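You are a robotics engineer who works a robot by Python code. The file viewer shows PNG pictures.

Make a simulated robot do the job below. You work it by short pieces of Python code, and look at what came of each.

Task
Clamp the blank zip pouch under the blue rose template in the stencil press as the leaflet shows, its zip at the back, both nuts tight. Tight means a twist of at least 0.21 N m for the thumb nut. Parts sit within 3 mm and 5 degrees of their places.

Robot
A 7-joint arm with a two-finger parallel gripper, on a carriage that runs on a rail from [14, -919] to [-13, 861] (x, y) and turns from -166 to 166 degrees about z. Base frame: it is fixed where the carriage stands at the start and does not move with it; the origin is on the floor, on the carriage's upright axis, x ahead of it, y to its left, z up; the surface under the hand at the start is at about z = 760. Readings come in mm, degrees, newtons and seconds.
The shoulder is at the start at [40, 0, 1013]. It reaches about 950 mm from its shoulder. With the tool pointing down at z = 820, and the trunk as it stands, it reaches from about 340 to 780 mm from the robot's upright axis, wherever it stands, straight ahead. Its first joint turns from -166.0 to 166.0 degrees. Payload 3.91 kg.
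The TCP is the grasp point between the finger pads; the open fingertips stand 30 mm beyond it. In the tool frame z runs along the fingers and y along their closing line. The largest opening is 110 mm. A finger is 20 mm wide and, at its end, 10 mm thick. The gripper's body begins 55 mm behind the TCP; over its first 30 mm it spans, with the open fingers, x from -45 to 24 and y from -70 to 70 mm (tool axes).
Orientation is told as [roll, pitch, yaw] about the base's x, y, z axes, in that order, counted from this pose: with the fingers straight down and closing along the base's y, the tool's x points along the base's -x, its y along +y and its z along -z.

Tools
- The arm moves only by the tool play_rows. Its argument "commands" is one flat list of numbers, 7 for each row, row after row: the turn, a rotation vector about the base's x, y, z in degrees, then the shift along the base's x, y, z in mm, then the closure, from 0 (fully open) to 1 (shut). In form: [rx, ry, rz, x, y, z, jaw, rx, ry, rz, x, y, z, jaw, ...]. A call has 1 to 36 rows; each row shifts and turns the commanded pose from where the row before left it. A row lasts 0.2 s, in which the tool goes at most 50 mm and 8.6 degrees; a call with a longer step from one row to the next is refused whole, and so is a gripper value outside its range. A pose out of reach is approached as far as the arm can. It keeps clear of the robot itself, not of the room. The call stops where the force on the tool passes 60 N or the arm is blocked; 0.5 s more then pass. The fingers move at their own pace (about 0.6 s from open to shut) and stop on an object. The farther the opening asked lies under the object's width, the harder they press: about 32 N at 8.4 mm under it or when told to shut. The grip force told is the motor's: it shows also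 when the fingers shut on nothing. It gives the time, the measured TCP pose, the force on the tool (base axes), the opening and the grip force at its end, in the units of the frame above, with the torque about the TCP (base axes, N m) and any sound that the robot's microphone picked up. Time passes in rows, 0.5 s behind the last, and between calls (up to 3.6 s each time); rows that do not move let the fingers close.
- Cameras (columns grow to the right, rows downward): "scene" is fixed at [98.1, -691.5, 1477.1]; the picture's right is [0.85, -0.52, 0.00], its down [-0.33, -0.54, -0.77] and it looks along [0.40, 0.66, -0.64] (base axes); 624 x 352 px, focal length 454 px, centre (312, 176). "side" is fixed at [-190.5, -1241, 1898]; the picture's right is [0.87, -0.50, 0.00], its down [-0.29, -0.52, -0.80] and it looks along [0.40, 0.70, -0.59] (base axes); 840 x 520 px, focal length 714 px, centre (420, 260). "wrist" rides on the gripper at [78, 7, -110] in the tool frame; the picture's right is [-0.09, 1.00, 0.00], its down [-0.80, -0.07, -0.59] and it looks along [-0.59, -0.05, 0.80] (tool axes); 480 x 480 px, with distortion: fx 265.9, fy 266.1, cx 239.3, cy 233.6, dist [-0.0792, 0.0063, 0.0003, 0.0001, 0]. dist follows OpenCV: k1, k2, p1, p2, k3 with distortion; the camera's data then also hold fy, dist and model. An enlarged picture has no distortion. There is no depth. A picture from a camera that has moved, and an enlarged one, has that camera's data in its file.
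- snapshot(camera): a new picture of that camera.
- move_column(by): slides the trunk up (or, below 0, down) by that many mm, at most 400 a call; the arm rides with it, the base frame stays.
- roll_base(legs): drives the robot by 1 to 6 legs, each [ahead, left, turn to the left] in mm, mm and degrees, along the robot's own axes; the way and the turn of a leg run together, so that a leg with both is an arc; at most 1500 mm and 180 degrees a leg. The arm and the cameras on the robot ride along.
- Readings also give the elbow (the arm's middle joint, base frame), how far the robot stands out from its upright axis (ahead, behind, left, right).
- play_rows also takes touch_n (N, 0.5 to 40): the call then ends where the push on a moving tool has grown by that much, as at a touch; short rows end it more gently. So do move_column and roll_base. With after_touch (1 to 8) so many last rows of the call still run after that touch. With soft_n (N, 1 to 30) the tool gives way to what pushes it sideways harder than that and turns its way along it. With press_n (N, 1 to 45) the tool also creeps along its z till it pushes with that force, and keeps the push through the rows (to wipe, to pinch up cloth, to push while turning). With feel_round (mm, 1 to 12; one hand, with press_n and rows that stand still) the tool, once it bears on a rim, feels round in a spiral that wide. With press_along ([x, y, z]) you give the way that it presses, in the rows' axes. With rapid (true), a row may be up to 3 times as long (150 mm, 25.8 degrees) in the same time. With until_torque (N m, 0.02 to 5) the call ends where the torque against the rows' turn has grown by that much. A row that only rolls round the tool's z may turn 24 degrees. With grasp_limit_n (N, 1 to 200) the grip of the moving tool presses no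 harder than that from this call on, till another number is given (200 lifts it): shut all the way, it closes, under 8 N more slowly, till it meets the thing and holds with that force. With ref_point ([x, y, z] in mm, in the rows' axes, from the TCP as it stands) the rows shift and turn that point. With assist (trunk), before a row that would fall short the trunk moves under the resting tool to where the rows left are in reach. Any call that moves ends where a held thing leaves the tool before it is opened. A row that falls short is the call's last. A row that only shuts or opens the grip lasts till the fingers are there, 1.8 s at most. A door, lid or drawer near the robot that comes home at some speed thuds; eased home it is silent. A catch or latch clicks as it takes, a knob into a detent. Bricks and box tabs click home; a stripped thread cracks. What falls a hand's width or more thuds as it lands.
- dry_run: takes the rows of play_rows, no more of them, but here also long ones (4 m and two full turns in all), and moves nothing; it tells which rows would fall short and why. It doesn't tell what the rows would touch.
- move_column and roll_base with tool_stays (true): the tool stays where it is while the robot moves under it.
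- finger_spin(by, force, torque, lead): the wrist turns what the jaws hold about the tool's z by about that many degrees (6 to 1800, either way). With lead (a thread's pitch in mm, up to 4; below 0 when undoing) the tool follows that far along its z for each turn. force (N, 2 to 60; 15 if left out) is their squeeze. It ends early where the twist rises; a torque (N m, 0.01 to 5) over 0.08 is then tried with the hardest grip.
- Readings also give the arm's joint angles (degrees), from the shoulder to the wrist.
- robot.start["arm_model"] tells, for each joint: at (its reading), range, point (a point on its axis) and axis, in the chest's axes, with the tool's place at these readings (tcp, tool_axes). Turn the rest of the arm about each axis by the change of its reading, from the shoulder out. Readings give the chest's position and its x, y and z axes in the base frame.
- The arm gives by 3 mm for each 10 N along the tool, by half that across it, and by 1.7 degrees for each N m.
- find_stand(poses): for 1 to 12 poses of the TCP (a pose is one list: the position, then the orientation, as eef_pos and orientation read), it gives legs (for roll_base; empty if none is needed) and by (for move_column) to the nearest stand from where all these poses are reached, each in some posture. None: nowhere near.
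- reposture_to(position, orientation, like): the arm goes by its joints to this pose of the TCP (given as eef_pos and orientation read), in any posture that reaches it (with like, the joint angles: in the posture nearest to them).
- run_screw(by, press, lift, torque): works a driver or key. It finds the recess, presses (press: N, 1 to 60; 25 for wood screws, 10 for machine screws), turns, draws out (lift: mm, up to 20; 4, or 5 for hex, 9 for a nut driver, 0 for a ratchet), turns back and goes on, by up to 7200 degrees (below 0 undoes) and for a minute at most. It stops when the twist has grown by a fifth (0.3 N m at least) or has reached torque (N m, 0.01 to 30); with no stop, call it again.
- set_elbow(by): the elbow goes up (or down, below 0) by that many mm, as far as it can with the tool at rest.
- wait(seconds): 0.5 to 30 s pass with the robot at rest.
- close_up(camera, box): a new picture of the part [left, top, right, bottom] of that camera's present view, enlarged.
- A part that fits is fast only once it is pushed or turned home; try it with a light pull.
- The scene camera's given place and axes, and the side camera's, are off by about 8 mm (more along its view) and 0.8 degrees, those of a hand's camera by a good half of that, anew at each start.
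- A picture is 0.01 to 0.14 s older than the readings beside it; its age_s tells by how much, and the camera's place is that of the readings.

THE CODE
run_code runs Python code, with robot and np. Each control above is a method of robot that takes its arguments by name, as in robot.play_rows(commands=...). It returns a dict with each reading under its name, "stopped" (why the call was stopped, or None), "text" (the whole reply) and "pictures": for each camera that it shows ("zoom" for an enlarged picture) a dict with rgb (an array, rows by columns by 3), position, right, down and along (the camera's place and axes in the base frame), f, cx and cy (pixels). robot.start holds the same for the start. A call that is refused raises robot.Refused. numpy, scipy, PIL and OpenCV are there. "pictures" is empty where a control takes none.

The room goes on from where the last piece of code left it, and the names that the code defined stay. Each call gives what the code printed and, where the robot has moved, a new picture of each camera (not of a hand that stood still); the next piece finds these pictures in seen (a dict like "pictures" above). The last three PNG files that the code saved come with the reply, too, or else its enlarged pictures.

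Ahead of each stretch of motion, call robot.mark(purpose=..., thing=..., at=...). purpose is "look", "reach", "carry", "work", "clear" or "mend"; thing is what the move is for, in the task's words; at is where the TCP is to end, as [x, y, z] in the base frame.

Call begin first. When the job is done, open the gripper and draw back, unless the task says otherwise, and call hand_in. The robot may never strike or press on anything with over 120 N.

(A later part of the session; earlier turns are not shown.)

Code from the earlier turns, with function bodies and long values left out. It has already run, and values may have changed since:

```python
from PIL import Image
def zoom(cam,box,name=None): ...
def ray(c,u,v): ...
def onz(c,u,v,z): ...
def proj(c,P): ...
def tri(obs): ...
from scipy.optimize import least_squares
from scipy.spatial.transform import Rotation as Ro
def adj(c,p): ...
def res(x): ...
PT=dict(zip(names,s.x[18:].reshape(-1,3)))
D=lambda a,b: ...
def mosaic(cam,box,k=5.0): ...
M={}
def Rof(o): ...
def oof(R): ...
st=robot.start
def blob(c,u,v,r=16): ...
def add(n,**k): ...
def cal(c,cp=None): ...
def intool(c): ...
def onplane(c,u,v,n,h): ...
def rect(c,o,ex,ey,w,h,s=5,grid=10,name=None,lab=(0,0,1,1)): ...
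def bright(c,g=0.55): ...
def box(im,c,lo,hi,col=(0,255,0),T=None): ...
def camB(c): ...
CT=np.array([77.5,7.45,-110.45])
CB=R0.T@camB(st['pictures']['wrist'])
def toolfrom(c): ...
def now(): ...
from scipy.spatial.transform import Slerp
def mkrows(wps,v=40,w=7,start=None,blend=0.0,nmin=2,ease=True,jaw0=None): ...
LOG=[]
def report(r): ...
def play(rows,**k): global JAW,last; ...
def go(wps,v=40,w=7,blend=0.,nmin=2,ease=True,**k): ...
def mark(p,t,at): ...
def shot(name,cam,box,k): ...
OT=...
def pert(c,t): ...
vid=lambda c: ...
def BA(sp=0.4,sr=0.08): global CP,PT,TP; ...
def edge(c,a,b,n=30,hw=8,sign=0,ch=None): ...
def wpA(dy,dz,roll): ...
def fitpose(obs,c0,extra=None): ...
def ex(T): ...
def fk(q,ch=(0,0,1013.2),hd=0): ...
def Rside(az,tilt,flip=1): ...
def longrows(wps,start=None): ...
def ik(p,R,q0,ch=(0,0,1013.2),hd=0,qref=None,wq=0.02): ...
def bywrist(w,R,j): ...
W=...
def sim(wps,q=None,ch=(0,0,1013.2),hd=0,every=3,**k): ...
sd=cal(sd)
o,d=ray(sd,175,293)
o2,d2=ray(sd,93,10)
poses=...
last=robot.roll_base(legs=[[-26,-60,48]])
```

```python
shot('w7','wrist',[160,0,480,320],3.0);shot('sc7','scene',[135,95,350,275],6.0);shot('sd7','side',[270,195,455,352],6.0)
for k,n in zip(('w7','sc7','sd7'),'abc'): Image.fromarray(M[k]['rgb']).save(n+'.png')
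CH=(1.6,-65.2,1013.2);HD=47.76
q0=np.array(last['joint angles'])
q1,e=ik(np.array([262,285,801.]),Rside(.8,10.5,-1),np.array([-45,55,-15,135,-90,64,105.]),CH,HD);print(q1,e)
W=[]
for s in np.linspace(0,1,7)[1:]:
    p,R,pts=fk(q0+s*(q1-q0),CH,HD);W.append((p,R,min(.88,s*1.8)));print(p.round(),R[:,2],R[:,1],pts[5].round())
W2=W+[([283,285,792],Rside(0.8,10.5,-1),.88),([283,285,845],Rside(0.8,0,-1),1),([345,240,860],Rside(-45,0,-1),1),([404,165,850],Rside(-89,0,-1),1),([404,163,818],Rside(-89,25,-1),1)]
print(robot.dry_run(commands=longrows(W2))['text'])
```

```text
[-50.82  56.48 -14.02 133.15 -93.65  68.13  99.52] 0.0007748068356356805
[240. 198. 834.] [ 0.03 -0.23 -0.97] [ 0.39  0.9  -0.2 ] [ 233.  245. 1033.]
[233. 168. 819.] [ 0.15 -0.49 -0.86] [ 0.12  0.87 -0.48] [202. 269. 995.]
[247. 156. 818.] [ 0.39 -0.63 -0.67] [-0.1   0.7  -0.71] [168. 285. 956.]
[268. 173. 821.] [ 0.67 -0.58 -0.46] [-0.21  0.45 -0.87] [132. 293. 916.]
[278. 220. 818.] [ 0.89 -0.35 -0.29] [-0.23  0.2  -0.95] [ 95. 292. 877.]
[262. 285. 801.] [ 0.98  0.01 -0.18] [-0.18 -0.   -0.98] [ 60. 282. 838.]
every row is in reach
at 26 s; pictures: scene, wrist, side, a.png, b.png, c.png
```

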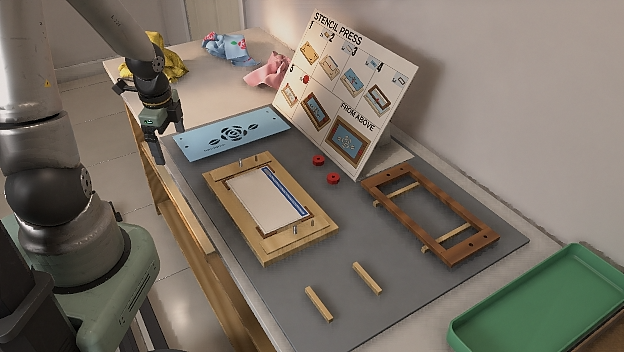

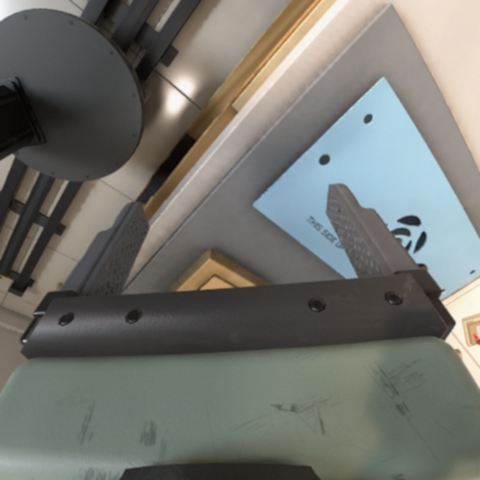

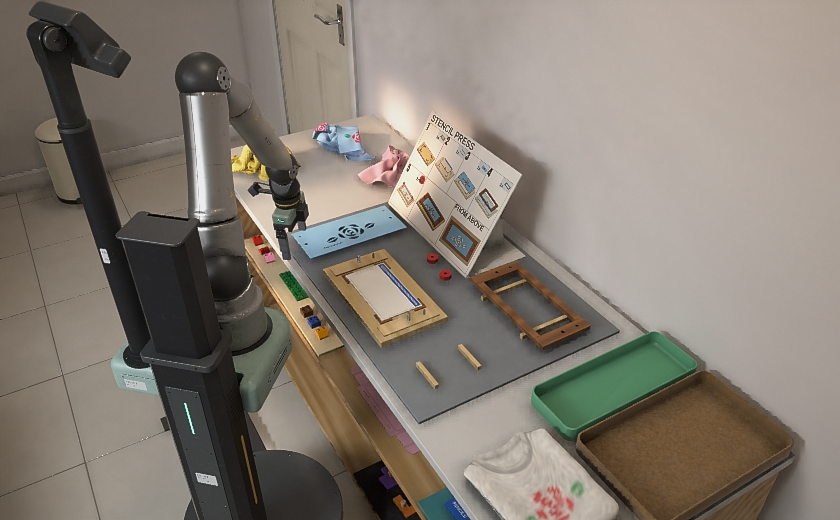

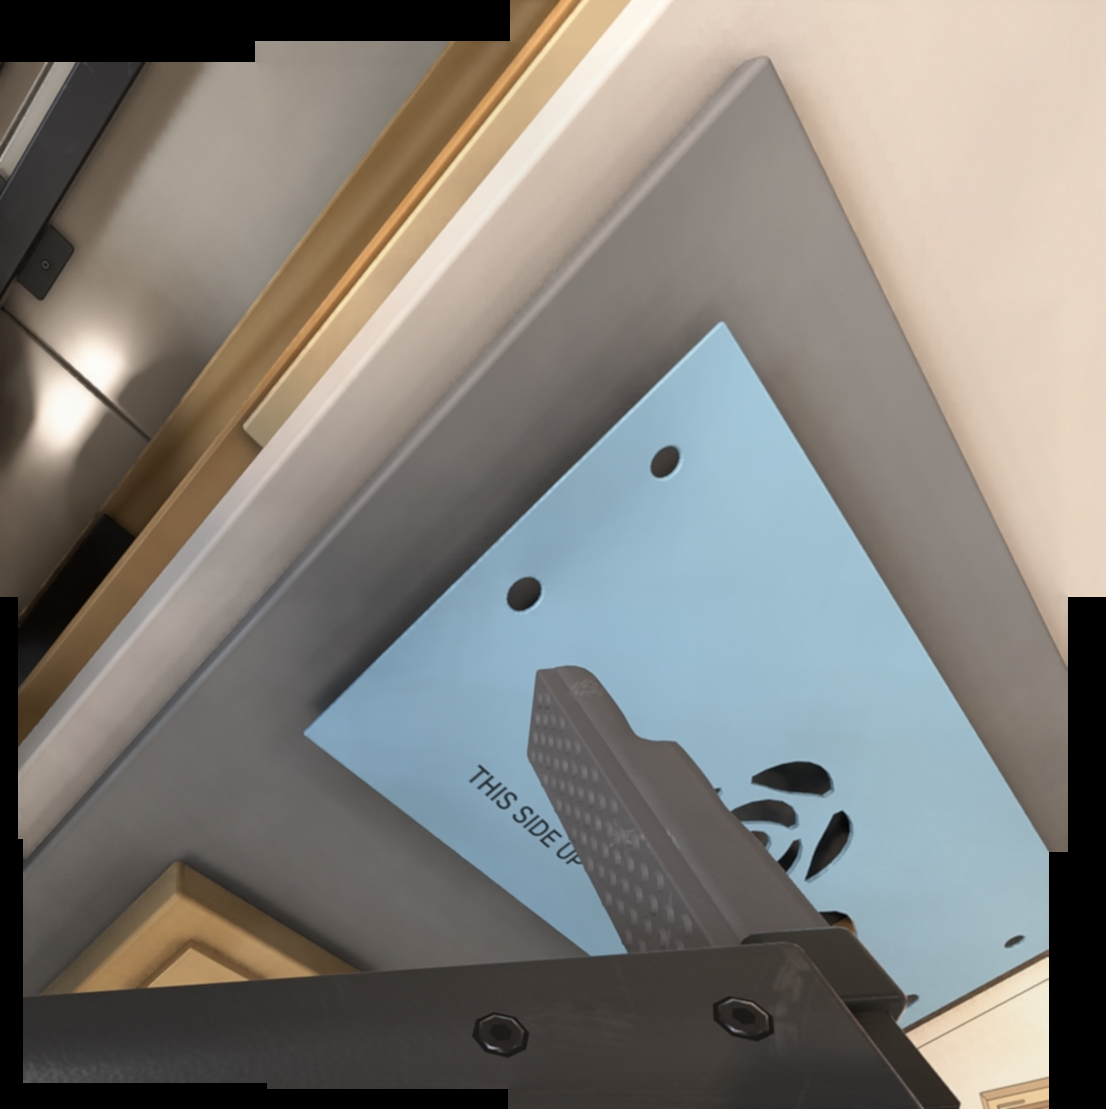

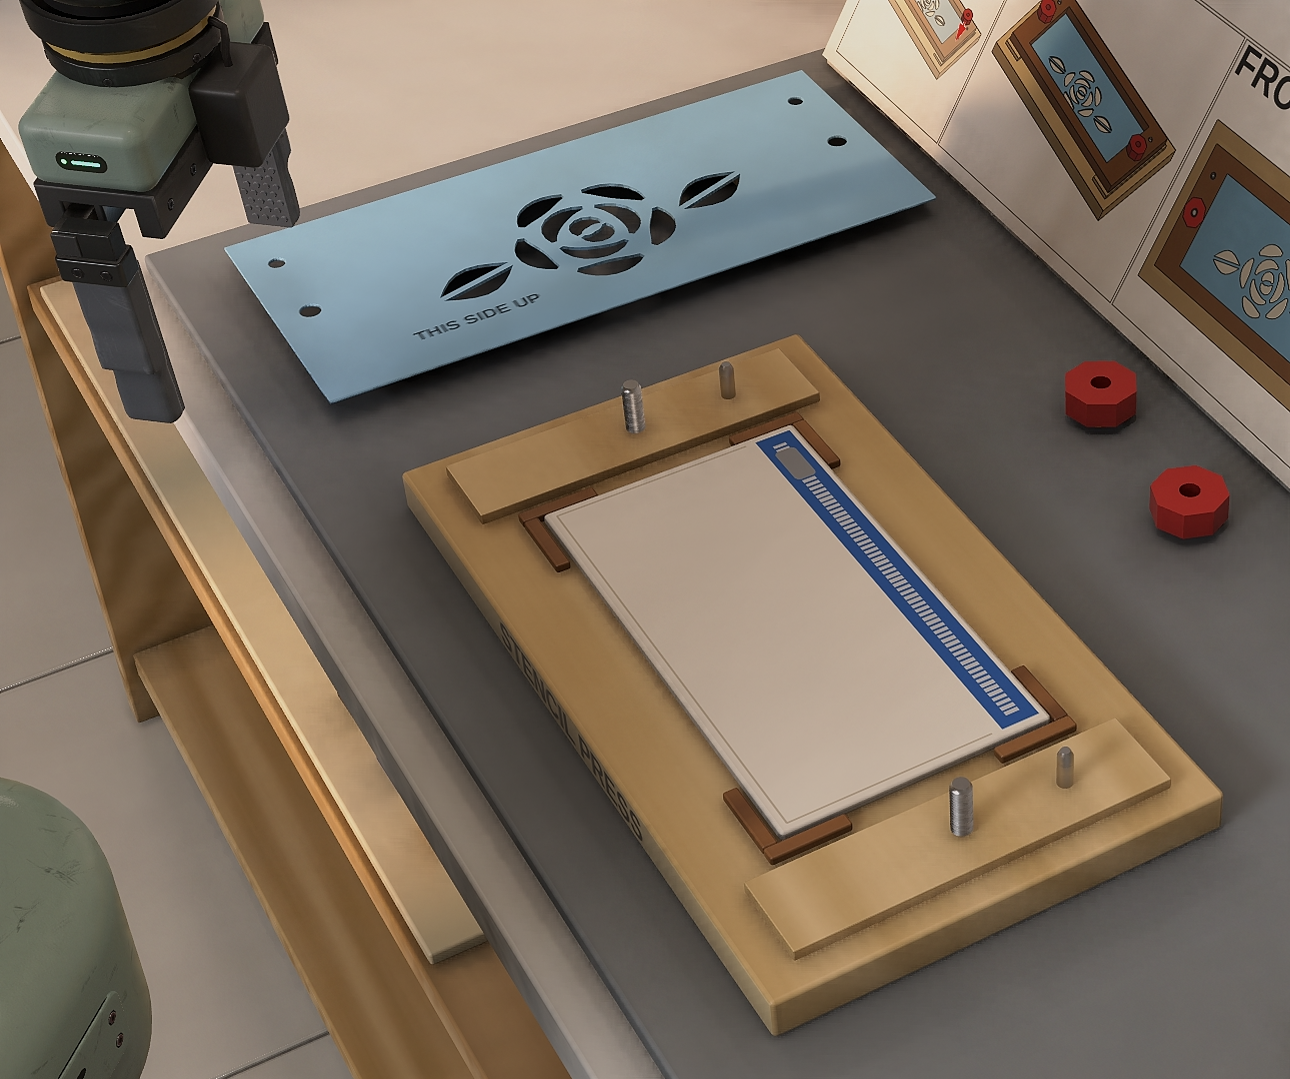

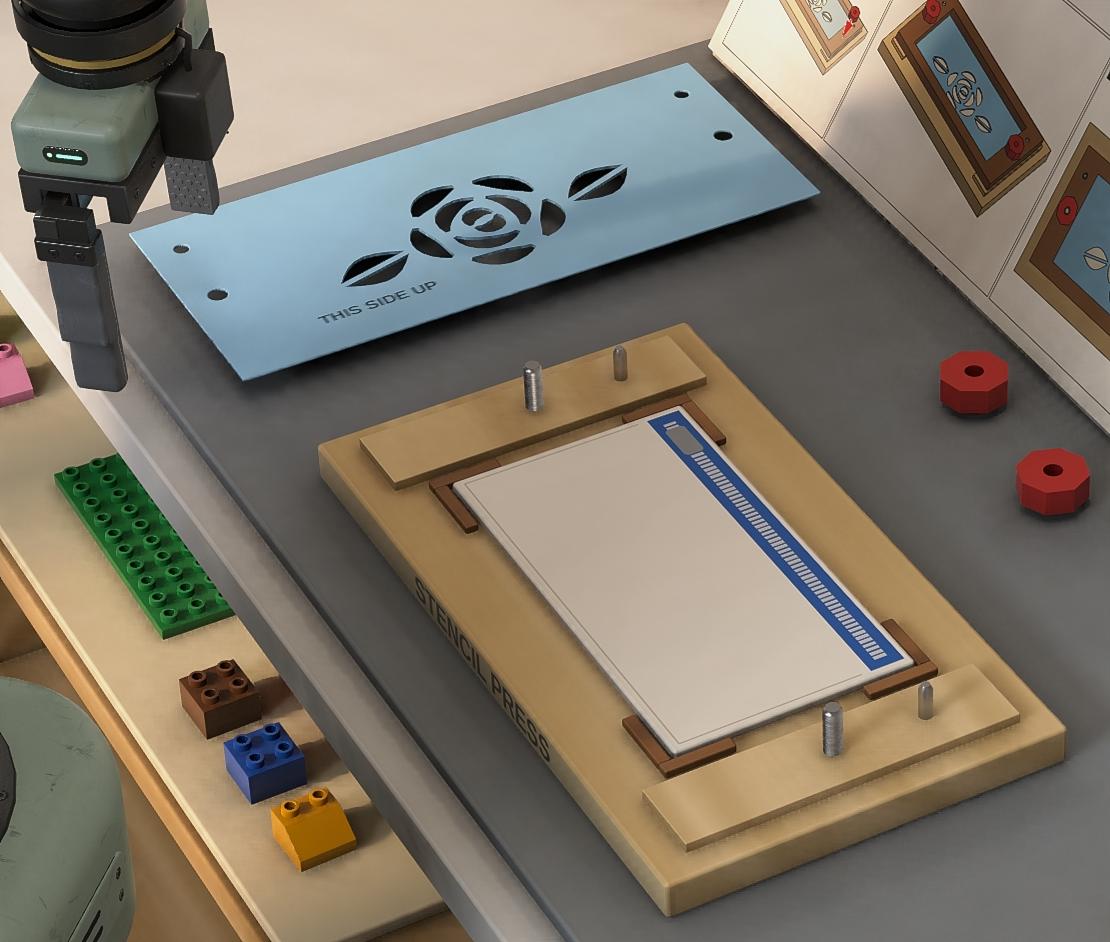

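```python
dCT=np.array([1.0,-0.5,-0.5]);CT=CT+dCT
def avgpose(p,R,pr,orr): return (p+np.array(pr))/2,Ro.from_matrix([R,Rof(orr)]).mean().as_matrix()
def now():
    p,R=toolfrom(robot.snapshot(camera='wrist')['pictures']['wrist']);return avgpose(p,R,last['eef_pos'],last['orientation'])
def settool(c,T):
    c['tool']=T
    if c['cam']=='wrist':
        c['position']=T[0]+T[1]@CT;c['right'],c['down'],c['along']=(T[1]@CB).T
    return c
def shot(name,cam,box,k):
    M[name]=settool(mosaic(cam,box,k),now());return M[name]
li={1:0,2:1,3:3,4:4,5:5,6:14,7:15}
for k,c in M.items():
    v=vid(k);pr,orr=(st['eef_pos'],st['orientation']) if v==0 else LOG[li[v]][2:]
    p,R=c['tool'];settool(c,avgpose(p-R@dCT,R,pr,orr))
add('t1',w7=(723,323),sc7=(224,248),sd7=(130,233));add('t2',w7=(304,734),sc7=(330,401),sd7=(243,378));add('t3',sc7=(936,197),sd7=(821,192));add('t4',sc7=(802,70),sd7=(688,63))
add('th1',w7=(525,595),sc7=(310.5,310.3),sd7=(217,294.5));add('th2',w7=(666,462.5),sc7=(276.5,262.5),sd7=(181,248.7));add('th3',sc7=(837,141),sd7=(723,135));add('th4',w7=(1015.5,942),sc7=(795,100.5),sd7=(681,94))
add('m1',w7=(768,59),sc7=(145,257));add('nutR',w6=(1482,606),sc7=(1190,490),sd7=(1053,470));add('nutL',w6=(1660,246),sc7=(1100.5,382.5),sd7=(974,371))
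BA(0.5,0.1)
for k in('t1','t2','t3','t4','th1','th2','th3','th4','m1','b_fr','studL','studR','pinL','pinR','nutL','nutR','fh1','fh3'):print(k,PT[k])
print(D('th1','th3'),D('studL','studR'),D('fh1','fh3'),D('t1','t2'),D('t2','t3'))
c7=pert(cal(M['w7']),TP[7]);zt=PT['m20'][2];print('table edge',onz(c7,668,0,zt),onz(c7,395,315,zt),'mat',onz(c7,550,295,PT['m1'][2]),onz(c7,215,658,PT['m1'][2]))
rect(c7,(298,335,PT['th1'][2]),(1,0,0),(0,-1,0),40,65,s=14,grid=5,name='a.png',lab=(298,335,1,-1))
import itertools
def gpts(gap):
    B=[((-24,-70,-115),(24,70,-55)),((-47,-25,-105),(-24,25,-55)),((65,-15,-150),(110,30,-100)),((-42,-42,-250),(42,42,-115))]
    for s in(-1,1): B+=[((-10,s*gap/2,1.5),(10,s*(gap/2+10),30)),((-10,s*gap/2,-55),(10,s*(gap/2+15),1.5))]
    return np.array([q for lo,hi in B for q in itertools.product(*[np.linspace(a,b,7) for a,b in zip(lo,hi)])])
OBS={'table':((255,-1200,730),(900,1100,763.5)),'mat':((275,-394,763),(831,390,770)),'templ':((304,219,780),(597,356,783)),'base':((313,-164,770),(498,158,792)),'studL':((399,122,790),(409,131,815)),'pinL':((442,124,790),(449,131,808)),'studR':((403,-137,790),(412,-128,815)),'leaflet':((610,-50,770),(760,380,1050))}
def clear(p,R,gap,skip=()):
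    P=p+gpts(gap)@R.T;o={}
    for k,(lo,hi) in OBS.items():
        if k not in skip: o[k]=np.linalg.norm(np.maximum(0,np.maximum(np.array(lo)-P,P-np.array(hi))),axis=1).min()
    k=min(o,key=o.get);return k,round(o[k],1)
p0,Rs=now();R1=Rside(.8,10.5,-1);Rm=Slerp([0,1],Ro.from_matrix([Rs,R1]))(0.6).as_matrix()
W=[([248,262,842],Rm,.86),([258,285,800],R1,.86)]
rows,Q=mkrows(W,w=8,blend=3)
for (p,R),r in zip(Q[1:],rows): print(p.round(),clear(p,R.as_matrix(),110*(1-r[6])))
sim(W,ch=CH,hd=HD,w=8,blend=3)
print(robot.dry_run(commands=[float(x) for x in rows.ravel()]+longrows(W2[6:],start=W[-1][:2]))['text'])
```

```text
sc0 rms 0.74 [('rL_fo', [-0.4, 2.2]), ('z3', [2.0, 0.2]), ('m1', [0.1, -2.1])]
sd0 rms 0.72 [('rL_fo', [-0.5, 2.6]), ('rR_fo', [0.1, -2.1]), ('b_br0', [-0.0, 2.3])]
w0 rms 0.71 [('fi1', [-2.1, 0.7]), ('s3', [-2.4, -0.2])]
w1 rms 0.46 []
w3 rms 0.18 []
sd3 rms 0.8 []
w4 rms 0.28 []
sc3 rms 0.48 []
sc1 rms 0.36 []
sd1 rms 0.69 []
w7 rms 0.51 []
sc7 rms 0.48 []
sd7 rms 0.51 []
w6 rms 0.17 []
tool w0 (10, -55, 29.5) [ 0.52 -3.6 ]
tool w0 (-10, -55, 29.5) [2.51 1.42]
tool w0 (-10, 55, 29.5) [-1.82  4.35]
tool sc1 (10, 55, 29.5) [-2.08  1.06]
[[ 3.85 -0.06 -5.   -0.32  0.13 -0.4 ]
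 [-0.81 -3.66  2.89 -0.12 -0.1  -0.11]
 [ 2.29 -3.6   0.75  0.19  0.04  0.59]] 111.77410852613681 {0: array([-0.19, -0.63, -0.46, -0.03, -0.01,  0.  ]), 1: array([-0.16, -0.08, -0.43, -0.04,  0.05, -0.18]), 3: array([-0.09,  0.16,  0.12, -0.  , -0.02,  0.03]), 4: array([ 0.28,  1.  ,  0.38,  0.03, -0.02,  0.06]), 6: array([ 0.02,  0.13,  0.08,  0.02, -0.01,  0.  ]), 7: array([ 0.11, -0.36,  0.21, -0.07, -0.  ,  0.02])}
t1 [304.18 349.46 781.89]
t2 [306.39 218.89 781.86]
t3 [596.8  222.98 781.87]
t4 [595.01 354.34 781.85]
th1 [320.96 284.6  781.86]
th2 [320.2  326.37 781.9 ]
th3 [579.69 288.39 781.87]
th4 [579.09 330.48 781.85]
m1 [275.63 381.9  768.65]
b_fr [ 319.2  -163.25  785.27]
studL [403.73 126.27 813.83]
studR [ 407.47 -132.23  813.82]
pinL [445.42 127.02 806.61]
pinR [ 449.33 -131.62  806.54]
nutL [585.5   62.4  785.31]
nutR [578.92 -15.4  785.33]
fh1 [691.03 -82.67 791.04]
fh3 [ 695.58 -341.5   790.98]
258.8 258.5 258.9 130.6 290.4
table edge [255.12 374.84 762.59] [254.7  303.98 762.59] mat [276.17 329.47 768.65] [276.89 215.87 768.65]
[269. 228. 864.] ('templ', np.float64(54.5))
[268. 230. 862.] ('templ', np.float64(51.5))
[266. 233. 860.] ('templ', np.float64(47.5))
[264. 236. 858.] ('templ', np.float64(44.6))
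[262. 239. 856.] ('templ', np.float64(42.6))
[260. 242. 855.] ('templ', np.float64(41.4))
[258. 246. 853.] ('templ', np.float64(40.9))
[256. 249. 851.] ('mat', np.float64(40.5))
[255. 252. 849.] ('mat', np.float64(39.6))
[253. 255. 846.] ('mat', np.float64(38.9))
[252. 258. 844.] ('mat', np.float64(38.2))
[251. 261. 840.] ('mat', np.float64(37.3))
[251. 264. 837.] ('mat', np.float64(35.0))
[251. 267. 832.] ('mat', np.float64(31.3))
[252. 270. 827.] ('mat', np.float64(27.1))
[253. 273. 822.] ('mat', np.float64(22.7))
[254. 276. 817.] ('mat', np.float64(18.4))
[255. 279. 811.] ('mat', np.float64(14.6))
[257. 282. 806.] ('mat', np.float64(10.8))
[258. 284. 802.] ('mat', np.float64(8.4))
[258. 285. 800.] ('mat', np.float64(7.1))
0 [270. 227. 864.] [-24.  17. -27. 137.  19.  24.  71.] 0.0 elbow [  90.   96. 1366.] wrist [ 258.  215. 1069.] 344
3 [266. 233. 860.] [-36.  21. -33. 134.   4.  27.  79.] 0.0 elbow [  67.  128. 1356.] wrist [ 238.  252. 1063.] 359
6 [260. 242. 855.] [-50.  28. -40. 131. -11.  32.  83.] 0.0 elbow [  25.  172. 1333.] wrist [ 198.  298. 1042.] 376
9 [255. 252. 849.] [-60.  37. -42. 129. -23.  36.  84.] 0.0 elbow [ -23.  209. 1302.] wrist [ 153.  329. 1009.] 385
12 [251. 261. 840.] [-68.  46. -44. 129. -34.  37.  83.] 0.0 elbow [ -75.  237. 1259.] wrist [110. 340. 966.] 387
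15 [252. 270. 827.] [-75.  56. -46. 130. -45.  36.  83.] 0.0 elbow [-130.  256. 1203.] wrist [ 77. 332. 916.] 383
18 [255. 279. 811.] [-83.  69. -48. 132. -58.  31.  85.] 0.0 elbow [-188.  258. 1126.] wrist [ 60. 306. 866.] 373
21 [258. 285. 800.] [-89.  79. -50. 133. -69.  25.  91.] 0.0 elbow [-227.  244. 1059.] wrist [ 56. 282. 837.] 364
every row is in reach
at 26 s; pictures: scene, wrist, side, a.png
```

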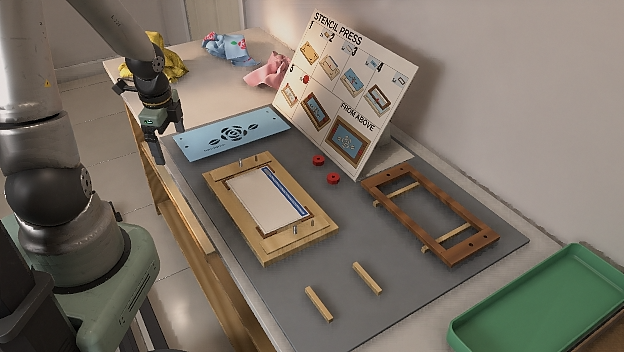

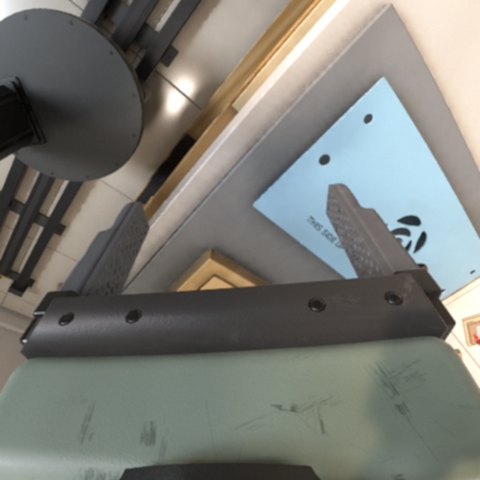

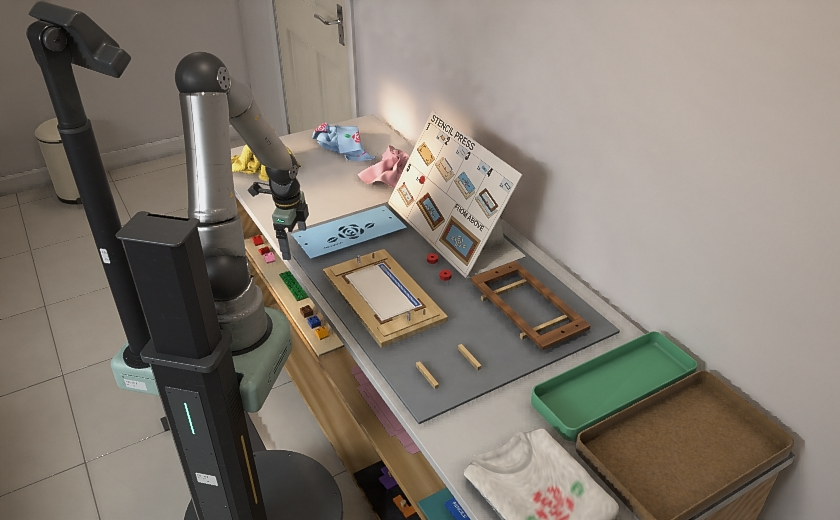

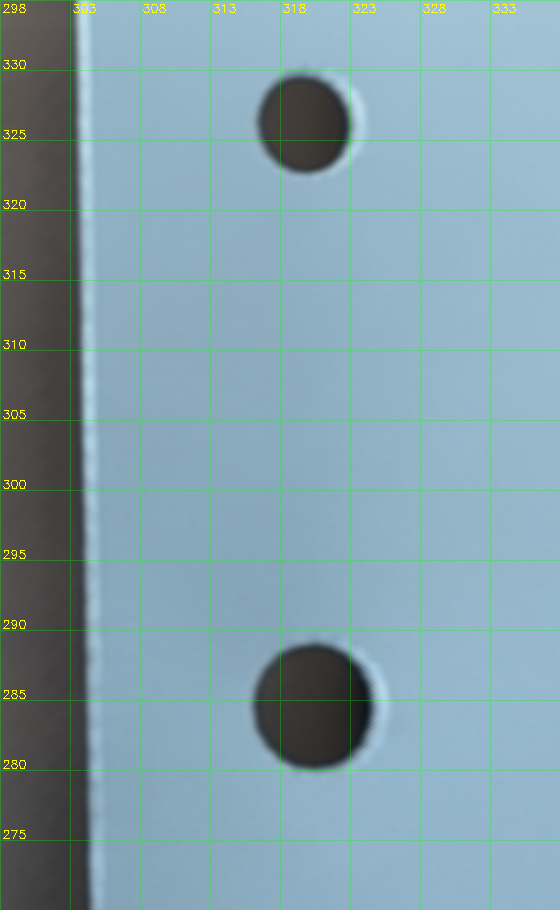

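```python
W=[([250,262,842],Rm,.86),([265,284,797.5],R1,.86)]
mark('reach','blue rose template',W[-1][0])
go(W,w=8,blend=3);print(last['elbow'])
shot('w8','wrist',[140,60,360,300],4.0);Image.fromarray(np.rot90(bright(M['w8'],.7)['rgb'],-1)).save('a.png')
zoom('scene',[120,105,240,185],'b.png');
```

```text
stopped: None | t 30.3 | pose [266.29 284.19 798.44] [-79.54   0.08  90.97] | read [264.9, 283.0, 798.7] [-79.5, 0.1, 91.0] 
  F [-0.6, 0.2, -0.3] M [-0.02, 0.03, -0.01] gap 15.3 grip 0.1 q [-88.5, 80.8, -50.7, 133.1, -71.1, 24.0, 92.6]
   ["joints allow a turn about the tool's z of: [180.0, -270.0]"]
[-226.5, 247.7, 1049.2]
at 30 s; pictures: scene, wrist, side, a.png, b.png
```

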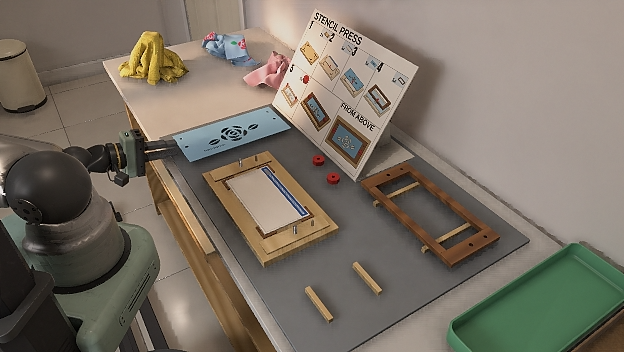

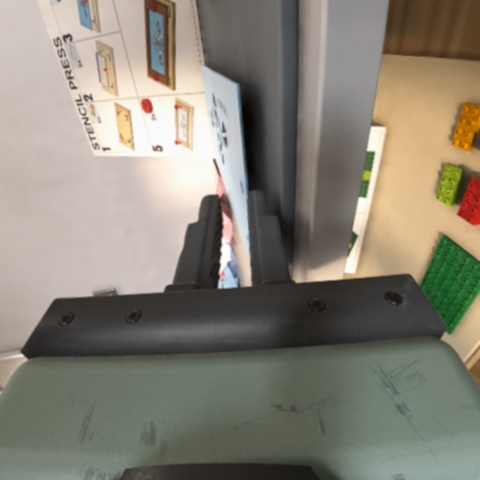

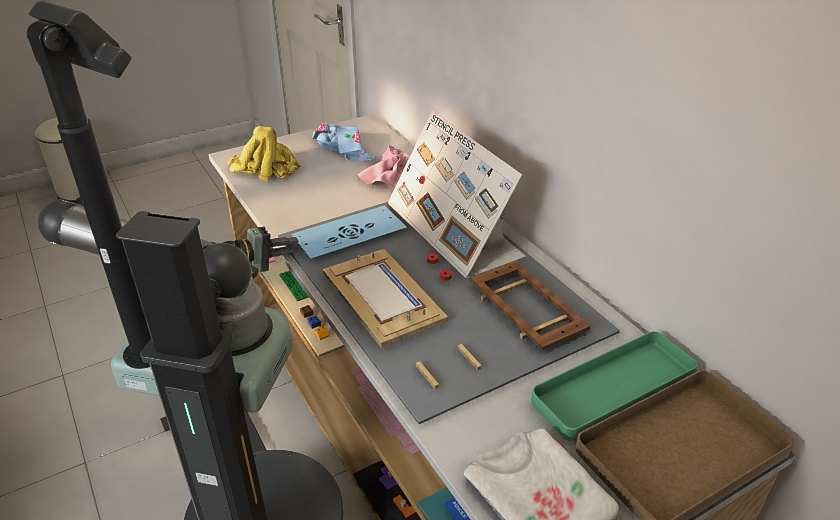

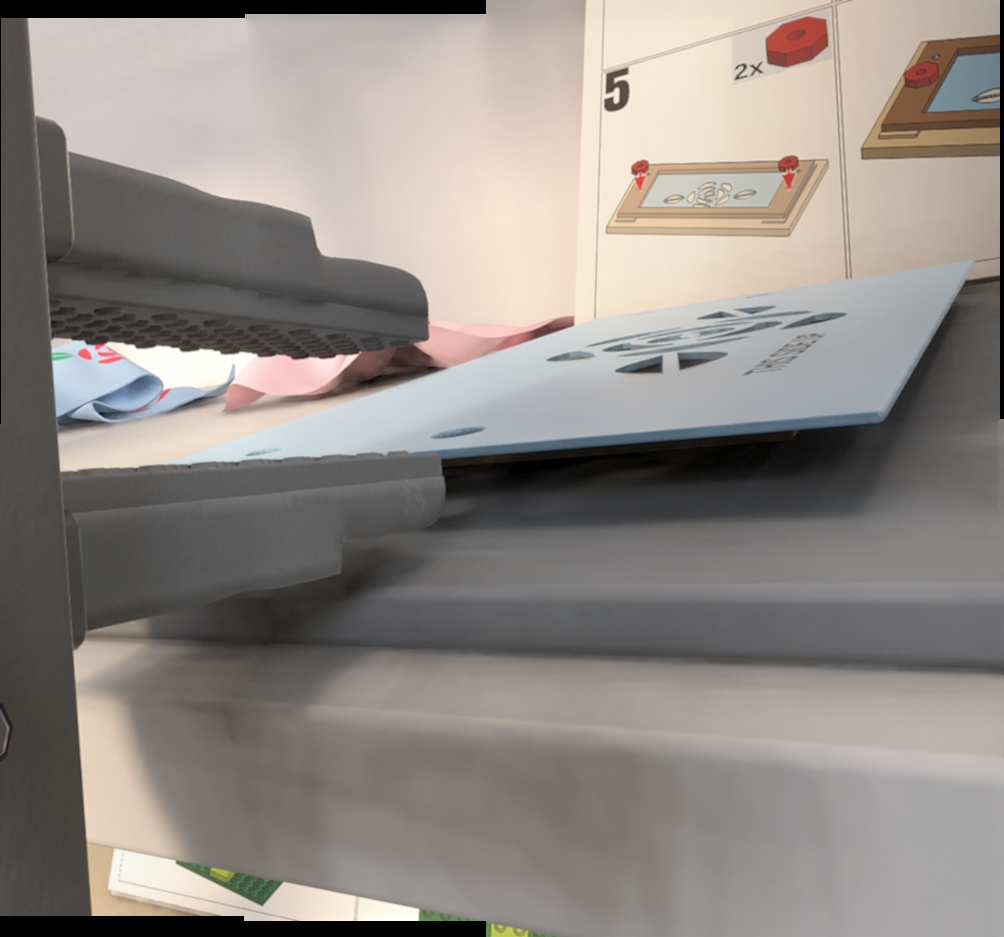

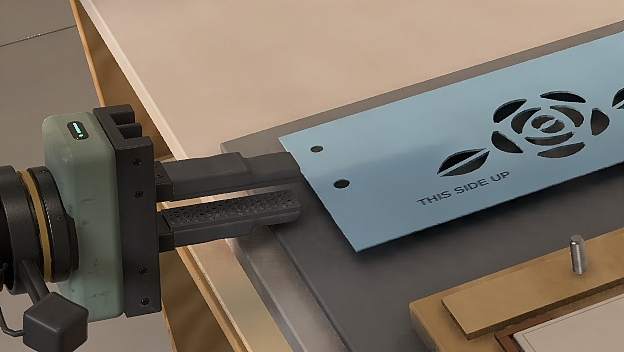

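```python
def unrot(c,x,y): return (y,c['rgb'].shape[0]-1-x)
def locate(name,obs,sp=0.8,sr=0.12):
    c=cal(M[name])
    def res(t): return np.r_[np.concatenate([proj(pert(c,t),P)-uv for P,uv in obs]),t/np.array([sp]*3+[sr]*3)]
    s=least_squares(res,np.zeros(6));print('corr',s.x,'res',s.fun[:-6]);return pert(c,s.x)
w8=M['w8']
c8=locate('w8',[(PT[k],unrot(w8,*xy)) for k,xy in(('t2',(881,412)),('t3',(973,261)),('th1',(458,432.5)),('th2',(263,452)),('th3',(757,295)))])
p,R=c8['tool'];print(p,R[:,2])
print('tip inner',p+R@[0,7.65,30],'tip outer',p+R@[0,17.65,30],'step',p+R@[0,22.65,1.5])
print('t2 bottom',onplane(c8,*unrot(w8,881,423),(1,0,0),PT['t2'][0]),'mat top',onplane(c8,*unrot(w8,600,592),(1,0,0),276.3),'mat bottom',onplane(c8,*unrot(w8,600,655),(1,0,0),276),'table edge',onplane(c8,*unrot(w8,600,738),(1,0,0),255))
print('slat bottom',onplane(c8,*unrot(w8,792,441),(1,0,0),366))
n=R[:,0];print('pad seen',[R.T@(onplane(c8,*unrot(w8,*xy),n,n@p+10)-p) for xy in((441,456),(400,452),(428,339),(420,529),(340,574))])
```

```text
corr [-1.77 -1.88 -1.44 -0.04 -0.04 -0.08] res [-0.03 -0.88 -0.96  0.39  0.8   0.95 -0.14  0.33  0.58 -0.88]
[264.52 282.31 797.01] [ 0.98  0.01 -0.18]
tip inner [292.64 282.72 784.06] tip outer [290.83 282.67 774.22] step [261.9  282.22 774.46]
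t2 bottom [306.39 219.14 780.48] mat top [276.3  246.45 768.35] mat bottom [276.   247.57 760.62] table edge [255.   240.49 760.21]
slat bottom [366.   241.34 767.64]
pad seen [array([10.  ,  8.52, 29.34]), array([10.  ,  7.6 , 17.57]), array([10.  , -8.37, 28.56]), array([10.  , 18.28, 21.24]), array([10.  , 21.88,  0.33])]
at 30 s; pictures: none, as the robot has not moved
```

```python
OT=[(c,(q[0],np.sign(q[1])*55.8,q[2]),uv) for c,q,uv in OT]
for k,xy in(('t2',(881,412)),('t3',(973,261)),('th1',(458,432.5)),('th2',(263,452)),('th3',(757,295))): add(k,w8=unrot(w8,*xy))
BA(0.5,0.1)
for k in('t1','t2','th1','th3','m1','b_fr','studL','studR','pinL','pinR'):print(k,PT[k])
c8=pert(cal(M['w8']),TP[8]);p,R=c8['tool'];tip=p+R@[0,7.65,30];print(p,'tip',tip,p+R@[0,17.65,30])
e=(PT['t1']+PT['t2'])/2;print(e,D('th1','th3'))
d=np.array([e[0]-4-tip[0],PT['th1'][1]-.25-tip[1],e[2]-13.5+9.83-tip[2]]);print(d)
mark('reach','blue rose template',now()[0]+d)
rows=[[0,0,0,*(d*[f,f,g]),.86] for f,g in((.3,.2),(.4,.25),(.3,.2),(0,.15),(0,.1),(0,.1))]+[[0,0,0,0,0,-.5,.86]]*3
play(rows,touch_n=2)
shot('w9','wrist',[140,60,360,300],4.0);Image.fromarray(np.rot90(bright(M['w9'],.7)['rgb'],-1)).save('a.png')
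```

```text
sc0 rms 0.74 [('rL_fo', [-0.5, 2.2]), ('z3', [2.1, 0.2])]
sd0 rms 0.72 [('rL_fo', [-0.6, 2.6]), ('rR_fo', [0.0, -2.1]), ('b_br0', [-0.0, 2.2])]
w0 rms 0.72 [('b_fr', [0.3, 2.0]), ('fi1', [-2.2, 0.5]), ('s3', [-2.3, -0.4])]
w1 rms 0.47 []
w3 rms 0.18 []
sd3 rms 0.85 []
w4 rms 0.26 []
sc3 rms 0.46 []
sc1 rms 0.42 []
sd1 rms 0.68 []
w7 rms 0.49 []
sc7 rms 0.44 []
sd7 rms 0.47 []
w8 rms 0.48 []
w6 rms 0.18 []
tool w0 (10, np.float64(-55.8), 29.5) [-0.36 -3.08]
tool w0 (-10, np.float64(55.8), 29.5) [-0.5   3.17]
[[ 3.09 -0.35 -6.99 -0.28  0.16 -0.37]
 [-1.9  -3.44  0.12 -0.08 -0.07 -0.09]
 [ 2.51 -3.32 -1.04  0.2  -0.02  0.6 ]] 106.46494663728981 {0: array([ 0.19, -0.13, -0.14,  0.  , -0.05, -0.01]), 1: array([ 0.09, -0.18, -0.43, -0.05,  0.03, -0.17]), 3: array([-0.29, -0.03,  0.04, -0.01, -0.01,  0.04]), 4: array([ 0.07,  0.82,  0.27,  0.03, -0.01,  0.07]), 6: array([-0.05,  0.02,  0.05,  0.01, -0.01, -0.01]), 7: array([ 0.41, -0.08,  0.33, -0.03, -0.03,  0.03]), 8: array([-0.45, -0.16, -0.18, -0.03, -0.01, -0.07])}
t1 [304.07 350.44 783.29]
t2 [306.17 219.8  783.23]
th1 [320.83 285.39 783.32]
th3 [579.96 289.32 783.28]
m1 [275.53 383.06 769.86]
b_fr [ 318.69 -163.02  786.43]
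studL [403.61 127.05 815.  ]
studR [ 407.11 -132.    814.99]
pinL [445.37 127.75 807.83]
pinR [ 449.02 -131.38  807.76]
[265.84 284.03 798.26] tip [293.95 284.44 785.29] [292.14 284.4  775.46]
[305.12 285.12 783.26] 259.2
[ 7.17  0.69 -5.7 ]
stopped: stopped in row 7: the force on the tool changed by as much as was asked; the commanded pose now lies on the row's line, as far along as the tool got | t 32.2 | pose [273.21 286.07 793.07] [-79.54   0.01  90.91] | read [272.5, 285.3, 792.6] [-79.5, 0.0, 90.9] 
  F [1.4, 0.8, 1.0] M [-0.01, -0.02, 0.01] gap 15.2 grip 0.0 q [-87.8, 82.4, -51.0, 132.3, -71.9, 23.0, 93.9]
   ["joints allow a turn about the tool's z of: [190.0, -270.0]", "stopped in row 7: the force on the tool changed by as much as was asked; the commanded pose now lies on the row's line, as far along as the tool got"]
at 32 s; pictures: scene, wrist, side, a.png
```

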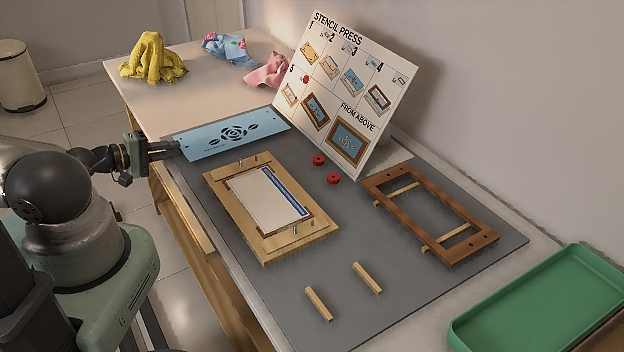

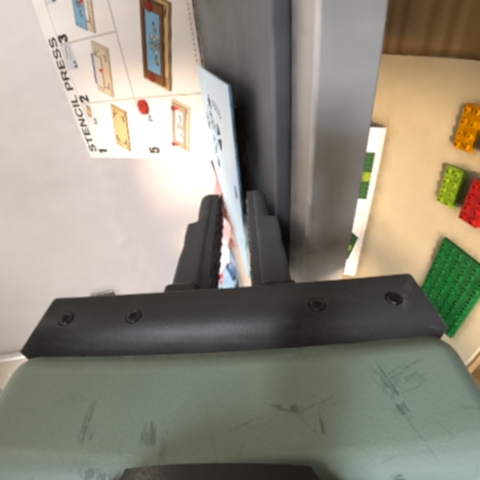

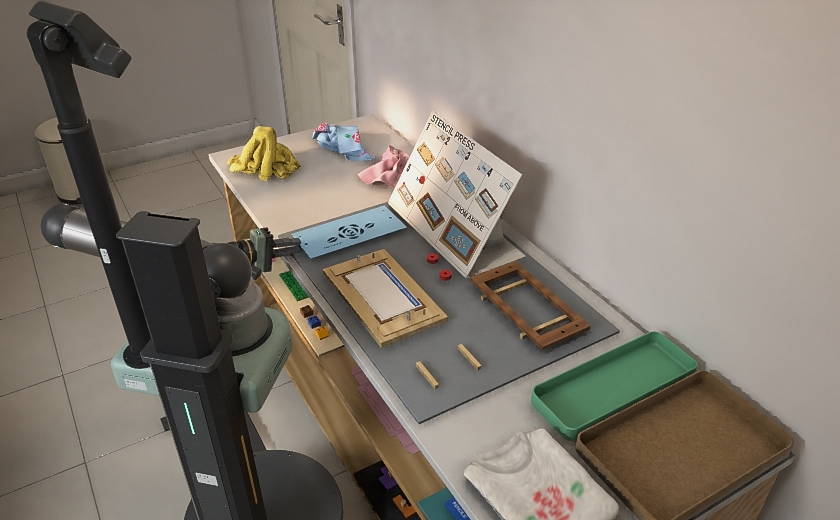

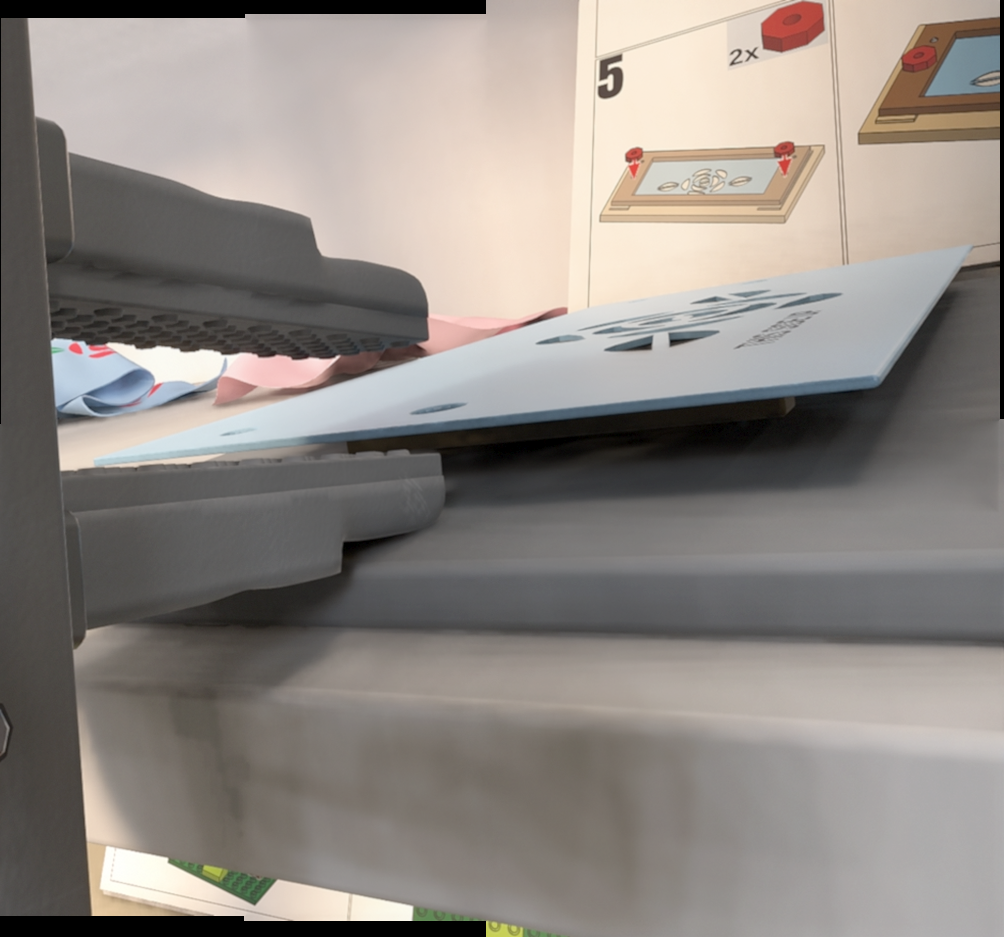

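```python
w9=M['w9']
c9=locate('w9',[(PT[k],unrot(w9,*xy)) for k,xy in(('t2',(876,376)),('t3',(972,245)),('th1',(440,408)),('th2',(238,432)),('t1',(94,460)))])
p,R=c9['tool'];tip=p+R@[0,7.6,30];print(tip)
tgt=e+(PT['t1']-PT['t2'])/D('t1','t2')*18.5+[11.5,0,0]
d=tgt-tip;d[2]=0.15;print(d)
mark('reach','blue rose template',now()[0]+d)
fx=np.array([.02,.05,.1,.17,.22,.2,.15,.09]);fy=np.array([.12,.24,.27,.2,.12,.05,0,0]);fz=np.array([.5,0,0,0,-.1,-.1,-.1,0])
play([[0,0,0,d[0]*a,d[1]*b,c,.86] for a,b,c in zip(fx,fy,fz)])
shot('w10','wrist',[140,60,360,300],4.0);Image.fromarray(np.rot90(bright(M['w10'],.7)['rgb'],-1)).save('a.png')
shot('sc10','scene',[135,95,350,275],6.0);Image.fromarray(M['sc10']['rgb'][:560,:1000]).save('b.png')
```

```text
corr [-0.3  -1.12 -0.22  0.01 -0.01 -0.05] res [-0.21 -0.65 -0.16 -0.07  0.96  1.82  0.07 -1.3  -0.69  0.08]
[301.03 285.37 779.93]
[15.29 18.24  0.15]
stopped: None | t 34.1 | pose [288.97 303.78 793.85] [-79.47   0.02  90.96] | read [289.1, 303.3, 793.4] [-79.4, 0.0, 90.9] 
  F [0.9, -0.5, -0.2] M [-0.03, -0.02, -0.04] gap 15.4 grip 0.1 q [-84.9, 82.5, -52.4, 129.2, -72.5, 22.9, 91.8]
   ["joints allow a turn about the tool's z of: [200.0, -270.0]"]
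at 34 s; pictures: scene, wrist, side, a.png, b.png
```

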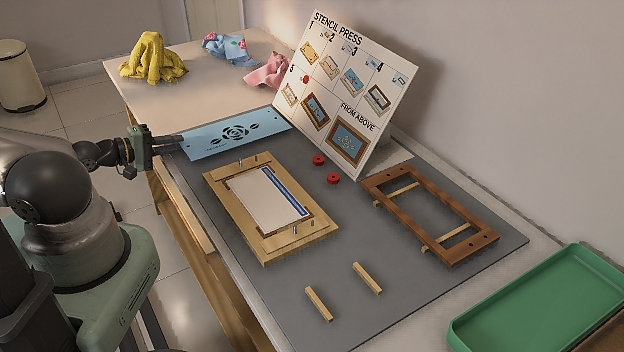

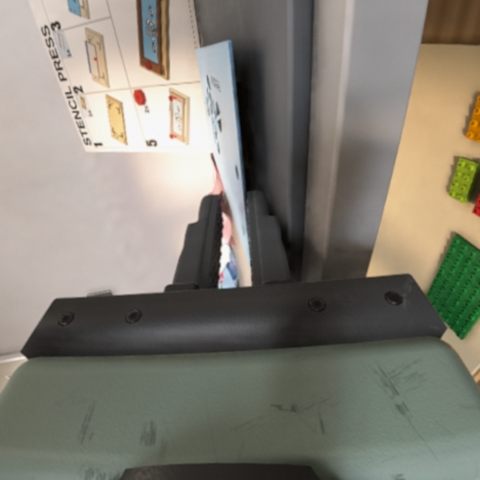

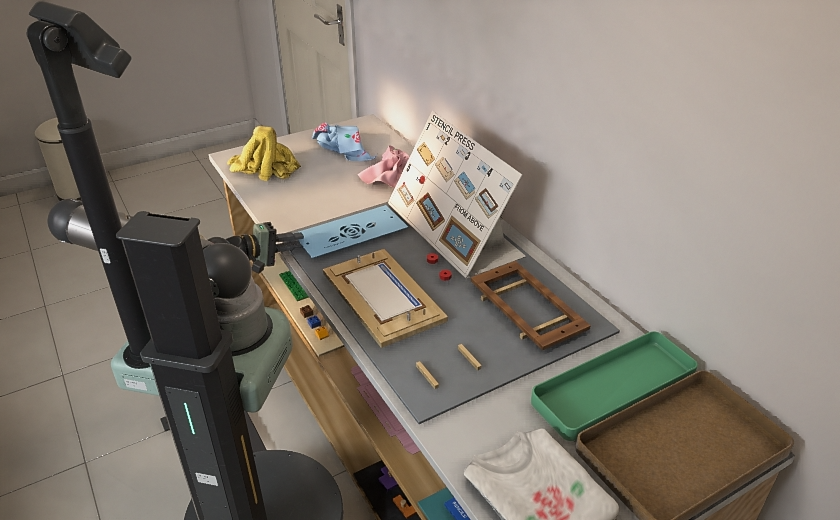

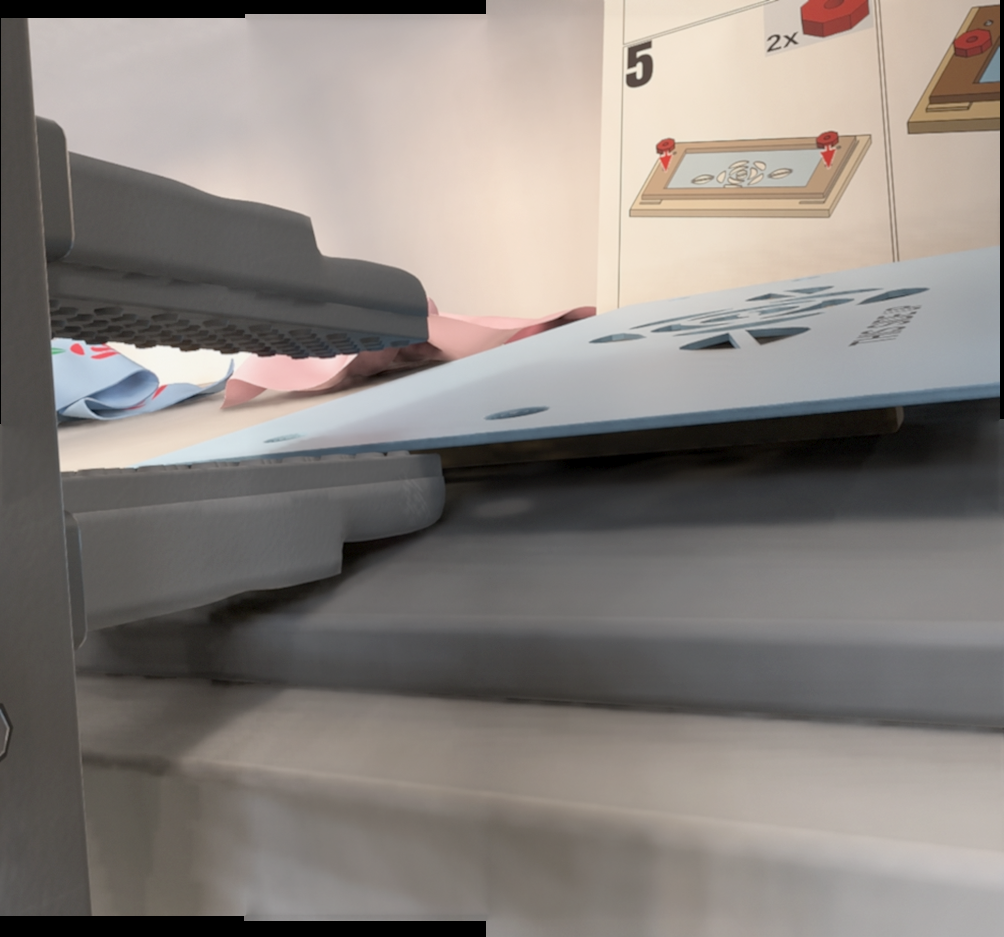

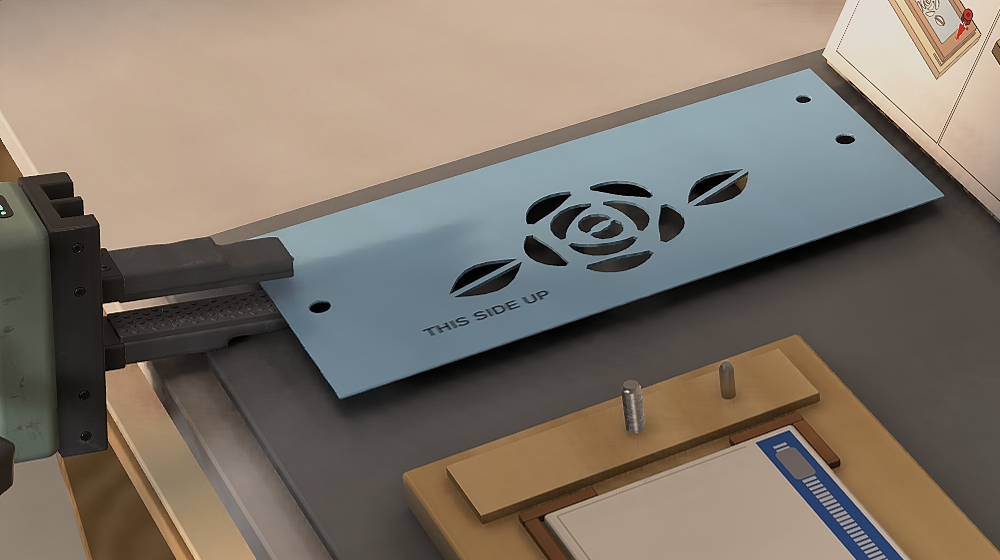

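```python
print('leaflet foot',onz(cal(M['sc7']),823,60,770),onz(cal(M['sc7']),945,178,770))
p,R=now()
mark('reach','blue rose template',p+[3.5,0,-1])
play([[0,0,0,0,0,-1.0,.86],[0,0,0,1.8,0,-.1,.86],[0,0,0,1.7,0,0,.86],[0,0,0,0,0,0,.86],[0,0,0,0,0,0,1]])
p,R=now();tip=p+R@[0,0,25];R2=Rside(.9,0,-1);tg=tip+[-2,0,22]-R2@[0,0,25]
mark('carry','blue rose template',tg)
go([(tg,R2,1)],v=5,w=2.5)
shot('w11','wrist',[140,0,360,300],4.0);Image.fromarray(np.rot90(bright(M['w11'],.7)['rgb'],-1)).save('a.png')
shot('sc11','scene',[135,95,350,275],6.0);Image.fromarray(M['sc11']['rgb'][:560,:1000]).save('b.png')
```

```text
leaflet foot [618.17 378.06 770.  ] [618.06 253.2  770.  ]
stopped: None | t 35.5 | pose [291.58 303.59 793.24] [-80.     0.02  90.83] | read [290.9, 302.3, 793.1] [-80.0, 0.1, 90.8] 
  F [-0.3, 0.6, 2.1] M [0.0, -0.32, -0.01] gap 1.7 grip 31.8 q [-84.6, 83.3, -52.6, 128.9, -72.6, 22.9, 92.2]
   ['mean force: [-0.04, 0.19, 0.62]', "joints allow a turn about the tool's z of: [200.0, -270.0]"]
stopped: None | t 37.0 | pose [289.87 304.74 809.91] [-89.26  -0.08  90.86] | read [289.4, 304.3, 809.4] [-89.2, -0.1, 90.8] 
  F [0.3, 0.6, -0.8] M [-0.01, 0.08, 0.0] gap 0.4 grip 31.2 q [-85.6, 85.8, -51.5, 127.5, -67.9, 31.8, 90.2]
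   ["joints allow a turn about the tool's z of: [160.0, -270.0]"]
at 37 s; pictures: scene, wrist, side, a.png, b.png
```

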